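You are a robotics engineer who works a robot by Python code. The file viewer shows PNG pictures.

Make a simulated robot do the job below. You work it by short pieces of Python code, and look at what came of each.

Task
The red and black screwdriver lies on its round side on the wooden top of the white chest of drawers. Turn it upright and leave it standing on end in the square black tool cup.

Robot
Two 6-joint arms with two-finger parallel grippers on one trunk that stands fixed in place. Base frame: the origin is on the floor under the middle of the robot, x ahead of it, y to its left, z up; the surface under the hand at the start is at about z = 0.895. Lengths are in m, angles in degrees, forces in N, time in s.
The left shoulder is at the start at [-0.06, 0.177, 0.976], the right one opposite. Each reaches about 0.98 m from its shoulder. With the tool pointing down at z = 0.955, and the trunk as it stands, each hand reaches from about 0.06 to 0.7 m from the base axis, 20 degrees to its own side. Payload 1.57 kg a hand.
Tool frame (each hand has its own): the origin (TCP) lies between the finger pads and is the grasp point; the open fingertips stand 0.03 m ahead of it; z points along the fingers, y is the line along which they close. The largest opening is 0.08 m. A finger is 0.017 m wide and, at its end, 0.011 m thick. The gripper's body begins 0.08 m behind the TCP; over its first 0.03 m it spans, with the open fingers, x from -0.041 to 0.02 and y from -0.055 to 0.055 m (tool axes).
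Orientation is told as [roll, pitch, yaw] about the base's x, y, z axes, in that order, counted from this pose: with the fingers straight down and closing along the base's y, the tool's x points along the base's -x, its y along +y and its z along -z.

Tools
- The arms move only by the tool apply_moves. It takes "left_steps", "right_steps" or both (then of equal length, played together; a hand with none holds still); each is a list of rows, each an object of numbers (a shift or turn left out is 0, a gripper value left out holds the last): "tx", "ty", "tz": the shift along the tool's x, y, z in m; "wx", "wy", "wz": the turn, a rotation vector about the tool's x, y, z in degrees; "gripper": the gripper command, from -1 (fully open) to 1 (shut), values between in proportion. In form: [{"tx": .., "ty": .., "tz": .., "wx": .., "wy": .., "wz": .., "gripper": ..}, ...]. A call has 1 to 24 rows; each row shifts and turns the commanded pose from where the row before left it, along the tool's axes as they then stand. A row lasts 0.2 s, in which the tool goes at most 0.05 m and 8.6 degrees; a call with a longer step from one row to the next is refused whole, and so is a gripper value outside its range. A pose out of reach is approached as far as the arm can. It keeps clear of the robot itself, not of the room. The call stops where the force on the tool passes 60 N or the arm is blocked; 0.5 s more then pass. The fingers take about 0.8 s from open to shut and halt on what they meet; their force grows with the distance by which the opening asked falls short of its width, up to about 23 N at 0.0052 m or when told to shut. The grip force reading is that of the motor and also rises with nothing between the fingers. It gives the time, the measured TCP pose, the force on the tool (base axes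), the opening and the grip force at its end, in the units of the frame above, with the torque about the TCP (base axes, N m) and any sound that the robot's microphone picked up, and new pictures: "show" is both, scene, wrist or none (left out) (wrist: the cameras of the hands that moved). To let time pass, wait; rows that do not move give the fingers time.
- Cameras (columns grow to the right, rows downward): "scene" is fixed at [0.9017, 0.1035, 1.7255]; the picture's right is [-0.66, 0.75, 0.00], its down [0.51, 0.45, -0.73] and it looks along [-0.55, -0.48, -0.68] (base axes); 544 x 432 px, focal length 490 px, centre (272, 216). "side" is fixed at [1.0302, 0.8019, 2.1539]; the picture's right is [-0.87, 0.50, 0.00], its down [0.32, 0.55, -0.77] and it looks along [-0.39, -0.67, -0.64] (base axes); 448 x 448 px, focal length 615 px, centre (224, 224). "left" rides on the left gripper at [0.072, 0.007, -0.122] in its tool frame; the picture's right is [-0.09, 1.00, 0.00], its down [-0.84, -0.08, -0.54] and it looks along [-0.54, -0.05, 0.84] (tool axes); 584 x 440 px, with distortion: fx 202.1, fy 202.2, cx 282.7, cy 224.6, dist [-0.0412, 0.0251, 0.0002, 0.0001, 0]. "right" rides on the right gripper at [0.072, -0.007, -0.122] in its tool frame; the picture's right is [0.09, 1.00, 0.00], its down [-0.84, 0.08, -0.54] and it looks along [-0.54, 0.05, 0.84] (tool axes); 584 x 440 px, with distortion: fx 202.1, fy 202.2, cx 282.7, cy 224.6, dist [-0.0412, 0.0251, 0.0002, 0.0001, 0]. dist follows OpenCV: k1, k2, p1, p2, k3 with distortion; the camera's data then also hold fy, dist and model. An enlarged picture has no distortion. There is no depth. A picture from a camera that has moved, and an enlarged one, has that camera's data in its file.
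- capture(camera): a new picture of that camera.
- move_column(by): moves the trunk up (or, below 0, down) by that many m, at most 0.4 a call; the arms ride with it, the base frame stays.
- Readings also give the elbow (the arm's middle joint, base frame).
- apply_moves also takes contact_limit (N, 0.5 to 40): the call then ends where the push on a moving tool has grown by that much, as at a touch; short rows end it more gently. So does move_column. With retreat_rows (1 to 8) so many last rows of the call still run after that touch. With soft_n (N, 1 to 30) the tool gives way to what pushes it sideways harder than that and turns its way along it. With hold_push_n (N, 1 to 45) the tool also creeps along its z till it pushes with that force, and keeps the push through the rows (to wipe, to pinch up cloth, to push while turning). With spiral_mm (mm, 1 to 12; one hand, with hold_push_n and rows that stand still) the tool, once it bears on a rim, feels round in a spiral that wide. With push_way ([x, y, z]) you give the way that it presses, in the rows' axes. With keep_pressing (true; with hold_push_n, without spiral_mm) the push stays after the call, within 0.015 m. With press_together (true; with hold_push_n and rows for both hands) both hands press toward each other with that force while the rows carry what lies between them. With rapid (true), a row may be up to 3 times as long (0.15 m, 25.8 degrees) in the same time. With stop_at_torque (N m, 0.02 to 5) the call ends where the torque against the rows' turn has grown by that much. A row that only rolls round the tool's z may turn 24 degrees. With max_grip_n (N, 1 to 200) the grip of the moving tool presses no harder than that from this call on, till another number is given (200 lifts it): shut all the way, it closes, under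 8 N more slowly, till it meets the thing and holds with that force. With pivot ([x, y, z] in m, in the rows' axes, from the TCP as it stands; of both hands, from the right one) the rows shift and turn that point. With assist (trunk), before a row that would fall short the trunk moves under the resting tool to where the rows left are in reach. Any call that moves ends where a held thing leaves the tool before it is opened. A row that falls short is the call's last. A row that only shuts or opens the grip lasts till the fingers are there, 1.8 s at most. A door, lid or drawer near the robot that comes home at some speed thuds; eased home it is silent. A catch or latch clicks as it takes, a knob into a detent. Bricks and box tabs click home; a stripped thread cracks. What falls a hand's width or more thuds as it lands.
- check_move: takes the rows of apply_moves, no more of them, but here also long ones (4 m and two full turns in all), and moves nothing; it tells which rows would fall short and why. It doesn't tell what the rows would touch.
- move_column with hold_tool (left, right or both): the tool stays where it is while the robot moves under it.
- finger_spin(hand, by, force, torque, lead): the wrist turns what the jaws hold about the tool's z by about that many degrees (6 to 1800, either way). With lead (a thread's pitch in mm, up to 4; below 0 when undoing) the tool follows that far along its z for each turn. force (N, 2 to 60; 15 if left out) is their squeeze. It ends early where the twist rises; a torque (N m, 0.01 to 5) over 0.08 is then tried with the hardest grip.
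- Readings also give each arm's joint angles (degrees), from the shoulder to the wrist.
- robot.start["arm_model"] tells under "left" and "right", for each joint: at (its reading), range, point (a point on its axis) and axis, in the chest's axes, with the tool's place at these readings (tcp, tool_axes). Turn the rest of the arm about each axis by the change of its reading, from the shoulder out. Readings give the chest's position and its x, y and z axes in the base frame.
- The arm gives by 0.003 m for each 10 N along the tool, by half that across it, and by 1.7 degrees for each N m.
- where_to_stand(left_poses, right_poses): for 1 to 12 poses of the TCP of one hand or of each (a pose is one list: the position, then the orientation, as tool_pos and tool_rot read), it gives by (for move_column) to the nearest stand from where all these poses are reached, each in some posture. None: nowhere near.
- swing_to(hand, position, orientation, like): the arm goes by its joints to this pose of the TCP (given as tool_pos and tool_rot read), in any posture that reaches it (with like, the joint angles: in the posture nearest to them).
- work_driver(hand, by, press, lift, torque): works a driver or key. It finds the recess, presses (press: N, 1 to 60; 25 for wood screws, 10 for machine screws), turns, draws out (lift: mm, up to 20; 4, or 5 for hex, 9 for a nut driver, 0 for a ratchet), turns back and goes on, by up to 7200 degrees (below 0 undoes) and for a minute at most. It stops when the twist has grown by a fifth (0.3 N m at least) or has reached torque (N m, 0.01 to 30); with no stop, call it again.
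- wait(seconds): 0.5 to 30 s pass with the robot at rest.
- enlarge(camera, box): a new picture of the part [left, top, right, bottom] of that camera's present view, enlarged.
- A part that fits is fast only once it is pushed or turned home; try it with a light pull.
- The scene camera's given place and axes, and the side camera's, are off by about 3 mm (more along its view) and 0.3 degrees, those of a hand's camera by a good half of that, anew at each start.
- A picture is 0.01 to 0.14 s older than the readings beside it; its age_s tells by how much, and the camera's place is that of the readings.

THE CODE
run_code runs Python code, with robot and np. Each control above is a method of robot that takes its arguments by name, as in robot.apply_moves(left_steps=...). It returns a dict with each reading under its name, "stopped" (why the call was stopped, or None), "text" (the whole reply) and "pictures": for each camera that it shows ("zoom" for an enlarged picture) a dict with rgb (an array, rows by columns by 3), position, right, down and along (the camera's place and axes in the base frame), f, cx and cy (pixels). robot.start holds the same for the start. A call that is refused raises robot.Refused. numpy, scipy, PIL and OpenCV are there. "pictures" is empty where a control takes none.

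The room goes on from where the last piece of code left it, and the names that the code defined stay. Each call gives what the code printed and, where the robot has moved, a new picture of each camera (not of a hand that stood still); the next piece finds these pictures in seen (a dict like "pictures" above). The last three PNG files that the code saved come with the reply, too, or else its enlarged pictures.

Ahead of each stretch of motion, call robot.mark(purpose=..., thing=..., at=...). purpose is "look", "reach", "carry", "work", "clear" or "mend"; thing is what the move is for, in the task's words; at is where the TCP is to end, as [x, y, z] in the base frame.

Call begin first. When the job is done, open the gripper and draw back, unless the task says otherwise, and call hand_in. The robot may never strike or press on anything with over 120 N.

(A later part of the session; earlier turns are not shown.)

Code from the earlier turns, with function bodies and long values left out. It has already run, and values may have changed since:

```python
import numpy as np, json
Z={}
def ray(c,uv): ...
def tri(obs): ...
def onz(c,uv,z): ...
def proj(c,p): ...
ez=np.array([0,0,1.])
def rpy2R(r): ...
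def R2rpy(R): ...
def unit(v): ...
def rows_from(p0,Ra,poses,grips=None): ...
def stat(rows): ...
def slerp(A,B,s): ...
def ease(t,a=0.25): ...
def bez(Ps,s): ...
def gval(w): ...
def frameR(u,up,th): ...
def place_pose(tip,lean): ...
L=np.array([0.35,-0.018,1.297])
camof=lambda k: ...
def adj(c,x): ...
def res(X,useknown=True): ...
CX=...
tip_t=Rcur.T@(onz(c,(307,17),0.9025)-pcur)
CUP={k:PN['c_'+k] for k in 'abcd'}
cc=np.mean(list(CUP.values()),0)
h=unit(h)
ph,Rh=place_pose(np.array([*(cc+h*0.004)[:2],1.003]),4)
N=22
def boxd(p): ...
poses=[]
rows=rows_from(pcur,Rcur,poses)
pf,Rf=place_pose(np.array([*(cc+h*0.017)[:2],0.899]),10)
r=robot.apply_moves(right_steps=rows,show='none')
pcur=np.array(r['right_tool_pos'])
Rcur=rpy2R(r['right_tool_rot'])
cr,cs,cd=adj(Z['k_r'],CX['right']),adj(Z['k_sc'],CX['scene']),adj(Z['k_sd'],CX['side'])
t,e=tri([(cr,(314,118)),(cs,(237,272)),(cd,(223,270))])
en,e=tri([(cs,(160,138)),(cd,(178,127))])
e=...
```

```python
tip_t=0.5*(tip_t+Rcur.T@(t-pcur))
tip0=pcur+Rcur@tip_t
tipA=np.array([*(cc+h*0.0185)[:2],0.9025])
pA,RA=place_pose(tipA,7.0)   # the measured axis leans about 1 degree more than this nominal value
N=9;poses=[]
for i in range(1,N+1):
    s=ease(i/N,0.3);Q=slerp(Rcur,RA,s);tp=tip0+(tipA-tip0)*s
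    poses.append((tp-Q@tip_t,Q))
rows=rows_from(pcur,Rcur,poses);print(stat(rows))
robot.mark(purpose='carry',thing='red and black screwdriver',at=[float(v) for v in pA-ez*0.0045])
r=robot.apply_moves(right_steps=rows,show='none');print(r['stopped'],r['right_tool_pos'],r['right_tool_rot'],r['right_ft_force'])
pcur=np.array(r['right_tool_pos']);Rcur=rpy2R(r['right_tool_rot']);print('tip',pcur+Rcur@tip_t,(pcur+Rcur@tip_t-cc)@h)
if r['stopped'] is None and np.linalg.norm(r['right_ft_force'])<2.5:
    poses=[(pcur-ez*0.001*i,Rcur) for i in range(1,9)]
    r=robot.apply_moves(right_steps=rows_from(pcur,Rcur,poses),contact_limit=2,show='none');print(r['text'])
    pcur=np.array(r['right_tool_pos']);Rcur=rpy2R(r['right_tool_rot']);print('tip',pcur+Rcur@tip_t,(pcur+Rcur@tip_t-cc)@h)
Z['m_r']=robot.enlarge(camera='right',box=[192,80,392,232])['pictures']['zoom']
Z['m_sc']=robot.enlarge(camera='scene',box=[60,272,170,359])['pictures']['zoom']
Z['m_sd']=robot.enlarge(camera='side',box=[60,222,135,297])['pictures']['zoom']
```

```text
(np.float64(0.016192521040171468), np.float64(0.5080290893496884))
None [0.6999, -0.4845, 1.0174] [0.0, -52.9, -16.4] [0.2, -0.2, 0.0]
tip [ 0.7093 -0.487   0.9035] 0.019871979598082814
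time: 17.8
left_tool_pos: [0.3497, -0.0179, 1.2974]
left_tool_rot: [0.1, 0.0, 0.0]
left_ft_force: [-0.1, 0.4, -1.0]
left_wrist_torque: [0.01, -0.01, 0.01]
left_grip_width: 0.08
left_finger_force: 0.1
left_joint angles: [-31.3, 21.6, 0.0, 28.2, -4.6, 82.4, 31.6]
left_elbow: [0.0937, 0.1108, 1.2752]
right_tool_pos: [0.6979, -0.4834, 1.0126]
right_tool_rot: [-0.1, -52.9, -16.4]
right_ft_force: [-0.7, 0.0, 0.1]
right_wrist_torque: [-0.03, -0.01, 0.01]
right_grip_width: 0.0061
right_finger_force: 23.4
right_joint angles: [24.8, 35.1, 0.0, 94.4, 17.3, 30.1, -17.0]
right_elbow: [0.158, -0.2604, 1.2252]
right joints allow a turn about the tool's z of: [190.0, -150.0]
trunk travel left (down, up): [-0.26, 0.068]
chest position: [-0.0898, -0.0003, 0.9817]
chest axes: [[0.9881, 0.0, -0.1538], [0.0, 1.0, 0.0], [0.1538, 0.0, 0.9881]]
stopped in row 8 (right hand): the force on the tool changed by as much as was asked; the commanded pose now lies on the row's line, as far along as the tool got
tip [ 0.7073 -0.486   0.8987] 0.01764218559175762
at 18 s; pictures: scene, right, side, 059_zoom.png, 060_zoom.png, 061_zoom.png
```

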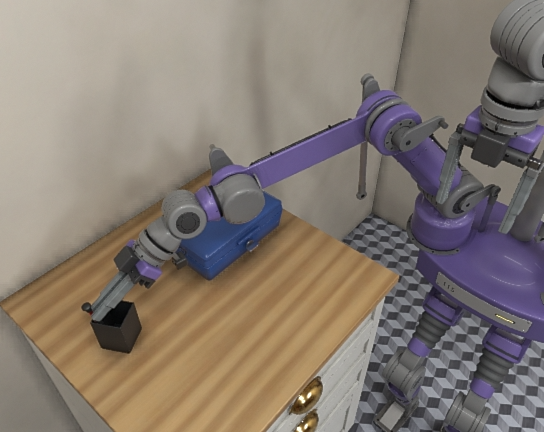

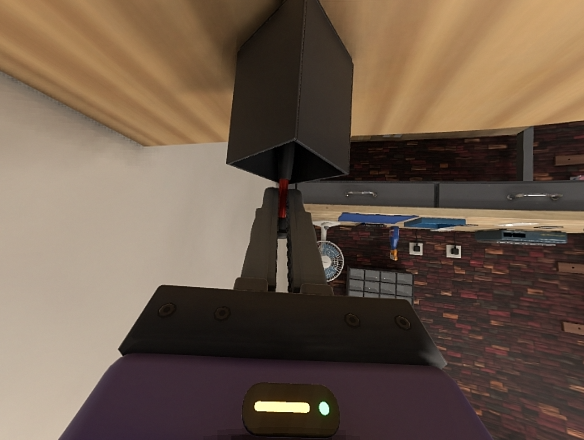

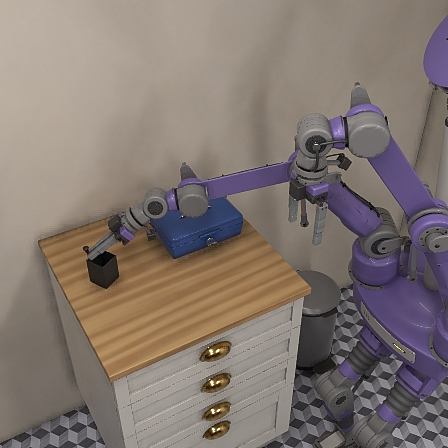

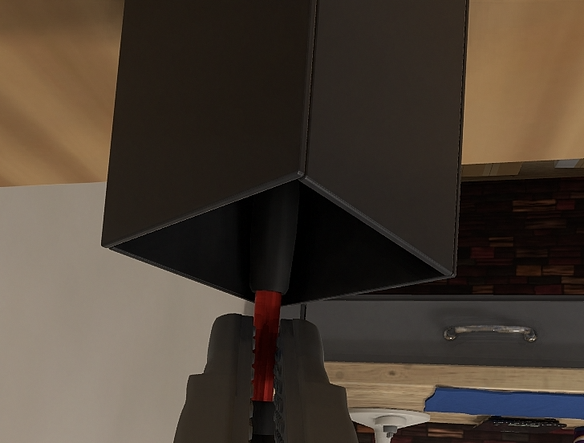

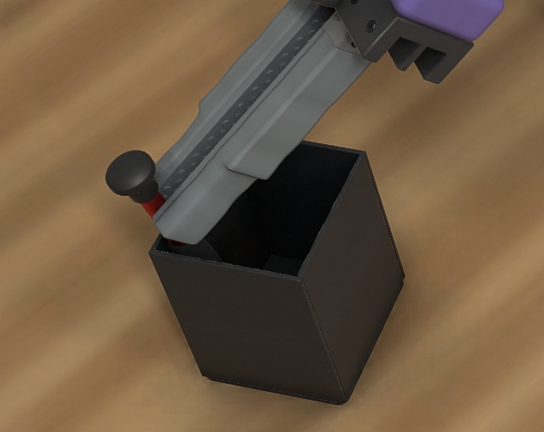

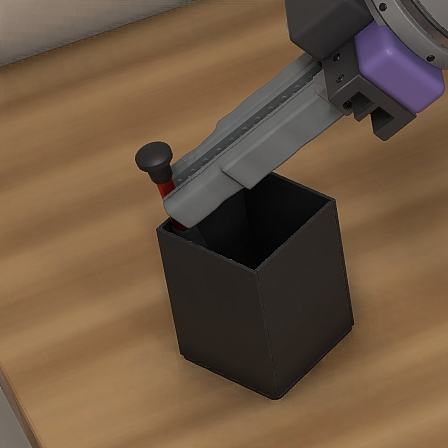

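```python
pout=pcur-Rcur[:,2]*0.09+ez*0.04
robot.mark(purpose='clear',thing='red and black screwdriver',at=[float(v) for v in pout])
r=robot.apply_moves(right_steps=[{'gripper':gval(0.012)},{'gripper':gval(0.036)}],show='none');print(r['text'])
Z['o_r']=robot.enlarge(camera='right',box=[212,125,372,247])['pictures']['zoom']
Z['o_sc']=robot.enlarge(camera='scene',box=[60,272,170,359])['pictures']['zoom']
Z['o_sd']=robot.enlarge(camera='side',box=[60,222,135,297])['pictures']['zoom']
```

```text
time: 18.9
left_tool_pos: [0.3497, -0.018, 1.2974]
left_tool_rot: [0.1, 0.0, 0.0]
left_ft_force: [-0.5, -0.3, 0.3]
left_mean force: [-0.13, 0.06, -0.16]
left_wrist_torque: [0.01, 0.03, 0.05]
left_grip_width: 0.08
left_finger_force: 0.0
left_joint angles: [-31.3, 21.6, 0.0, 28.2, -4.6, 82.4, 31.6]
left_elbow: [0.0937, 0.1108, 1.2752]
right_tool_pos: [0.698, -0.4834, 1.0126]
right_tool_rot: [-0.1, -52.9, -16.4]
right_ft_force: [0.2, 0.7, 0.2]
right_mean force: [0.16, -0.29, 0.06]
right_wrist_torque: [-0.02, 0.01, -0.02]
right_grip_width: 0.0362
right_finger_force: 0.1
right_joint angles: [24.8, 35.1, 0.0, 94.4, 17.3, 30.1, -17.0]
right_elbow: [0.158, -0.2604, 1.2252]
right joints allow a turn about the tool's z of: [190.0, -150.0]
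trunk travel left (down, up): [-0.26, 0.068]
chest position: [-0.0897, -0.0003, 0.9817]
chest axes: [[0.9881, 0.0, -0.1538], [0.0, 1.0, 0.0], [0.1538, 0.0, 0.9881]]
at 19 s; pictures: scene, right, side, 064_zoom.png, 065_zoom.png, 066_zoom.png
```

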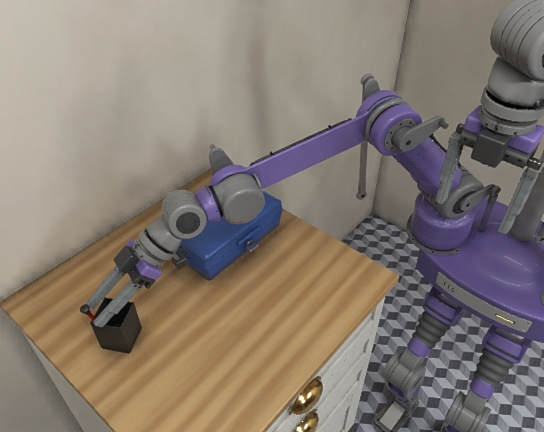

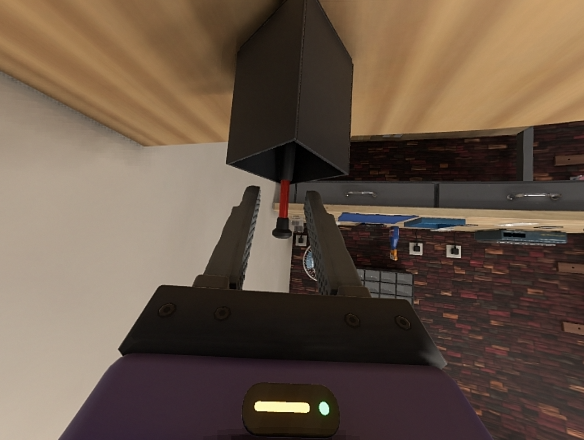

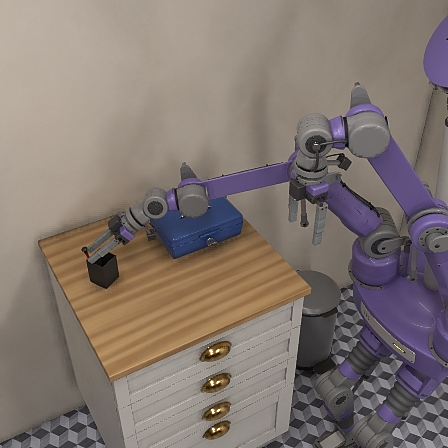

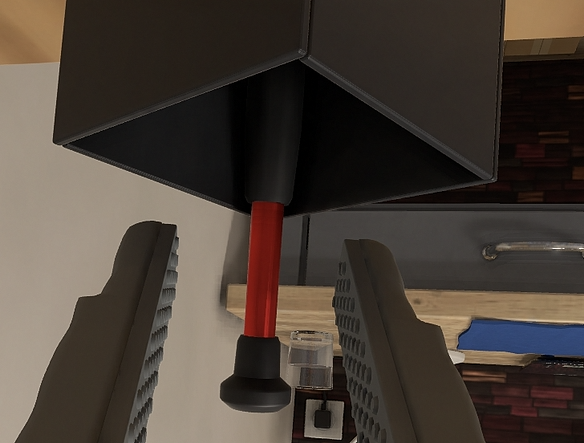

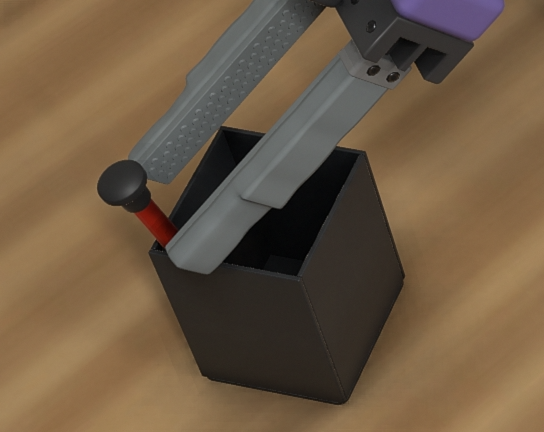

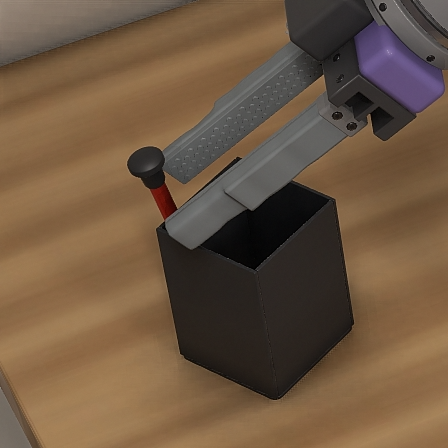

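```python
pcur=np.array(r['right_tool_pos']);Rcur=rpy2R(r['right_tool_rot'])
N=7;poses=[(pcur+(pout-pcur)*ease(i/N,0.3),Rcur) for i in range(1,N+1)]
rows=rows_from(pcur,Rcur,poses,[None,None,gval(0.05),gval(0.065),-1,-1,-1])
r=robot.apply_moves(right_steps=rows,show='none');print(r['text'])
Z['e_r']=robot.enlarge(camera='right',box=[212,50,372,200])['pictures']['zoom']
Z['e_sc']=robot.enlarge(camera='scene',box=[60,272,170,359])['pictures']['zoom']
Z['e_sd']=robot.enlarge(camera='side',box=[60,222,135,297])['pictures']['zoom']
```

```text
time: 20.7
left_tool_pos: [0.3497, -0.018, 1.2974]
left_tool_rot: [0.1, 0.0, 0.0]
left_ft_force: [-0.5, 0.5, 1.3]
left_wrist_torque: [0.02, 0.05, -0.01]
left_grip_width: 0.08
left_finger_force: 0.0
left_joint angles: [-31.3, 21.6, 0.0, 28.2, -4.6, 82.4, 31.6]
left_elbow: [0.0937, 0.1108, 1.2752]
right_tool_pos: [0.6294, -0.4625, 1.104]
right_tool_rot: [-0.2, -52.8, -16.4]
right_ft_force: [-0.4, 0.1, 1.1]
right_wrist_torque: [0.02, 0.03, 0.03]
right_grip_width: 0.0799
right_finger_force: 0.1
right_joint angles: [26.4, 19.3, 0.0, 87.3, 19.8, 30.7, -20.0]
right_elbow: [0.091, -0.2281, 1.2799]
right joints allow a turn about the tool's z of: [190.0, -150.0]
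trunk travel left (down, up): [-0.26, 0.068]
chest position: [-0.0897, -0.0003, 0.9817]
chest axes: [[0.9881, 0.0, -0.1538], [0.0, 1.0, 0.0], [0.1538, 0.0, 0.9881]]
at 21 s; pictures: scene, right, side, 069_zoom.png, 070_zoom.png, 071_zoom.png
```

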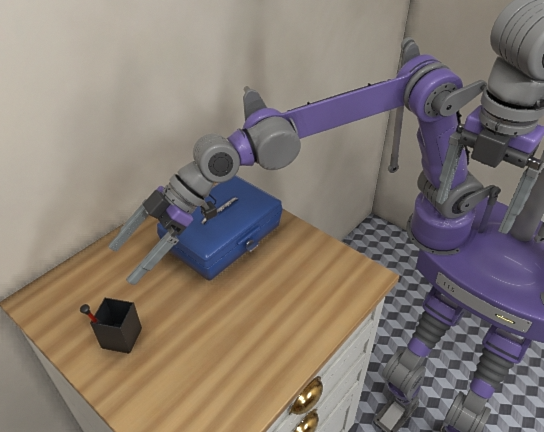

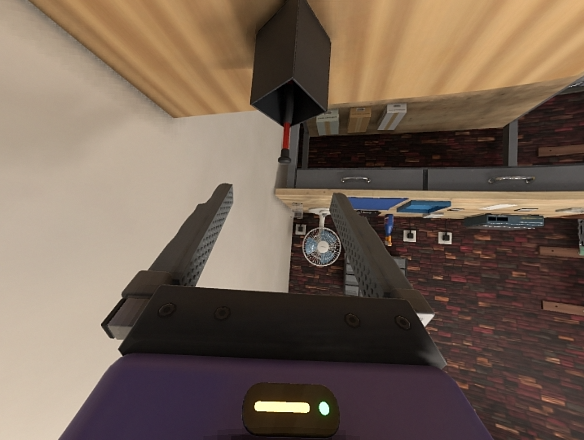

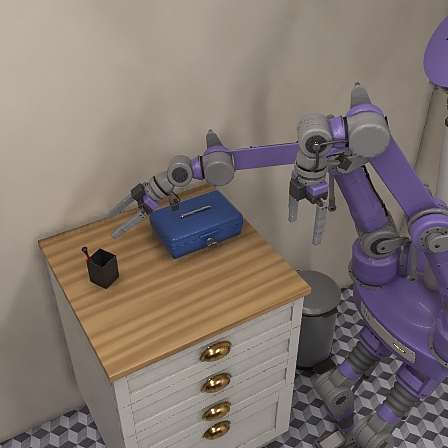

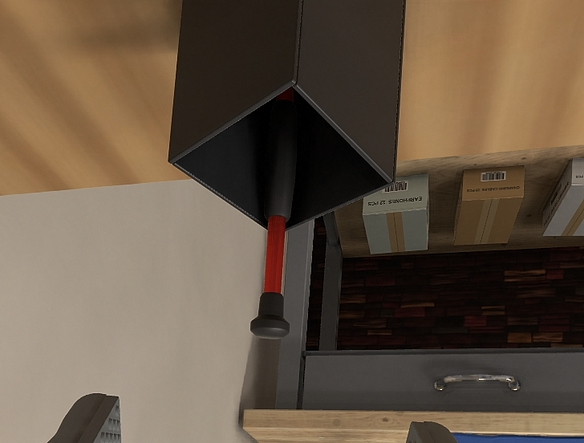

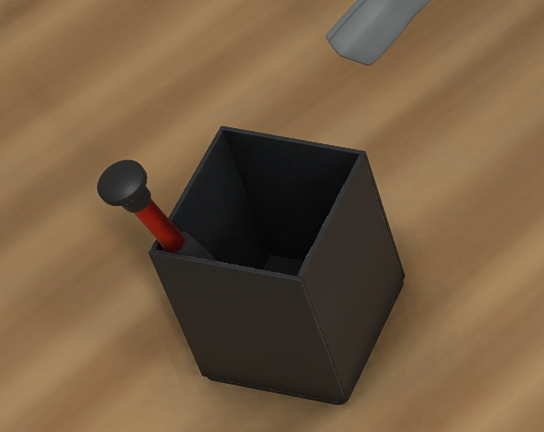

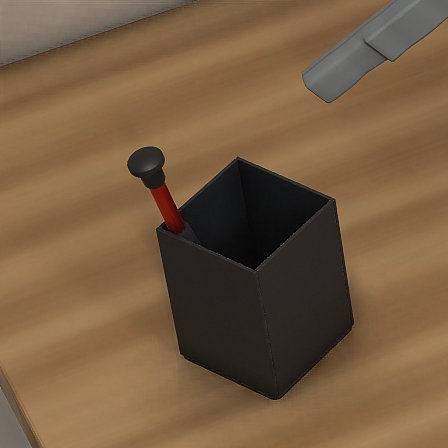

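```python
cr,cs,cd=adj(Z['e_r'],CX['right']),adj(Z['e_sc'],CX['scene']),adj(Z['e_sd'],CX['side'])
en,e=tri([(cr,(270,332)),(cs,(121,180)),(cd,(145,159))]);b1,e2=tri([(cr,(277,216)),(cs,(178,247)),(cd,(178,231))])
print(en,np.array(e),b1,np.array(e2),'lean',np.degrees(np.arccos(unit(en-b1)[2])),np.degrees(np.arccos(unit(en-np.array([0.7073,-0.486,0.8987]))[2])))
print('cup corner c',tri([(cs,(302,278)),(cd,(256,272))])[0],CUP['c'],'d',tri([(cs,(149,251)),(cd,(156,229))])[0],CUP['d'])
```

```text
[ 0.7306 -0.4906  1.0243] [1.5 0.7 0.8] [ 0.7223 -0.4888  0.9766] [2.  1.1 0.9] lean 10.124418169188978 10.718002333673244
cup corner c [ 0.7015 -0.4388  0.9805] [ 0.7013 -0.4396  0.9796] d [ 0.7305 -0.4941  0.9765] [ 0.731  -0.492   0.9786]
at 21 s; pictures: none, as the robot has not moved
```

Request:
hand_in()

```text
Handed in.
```

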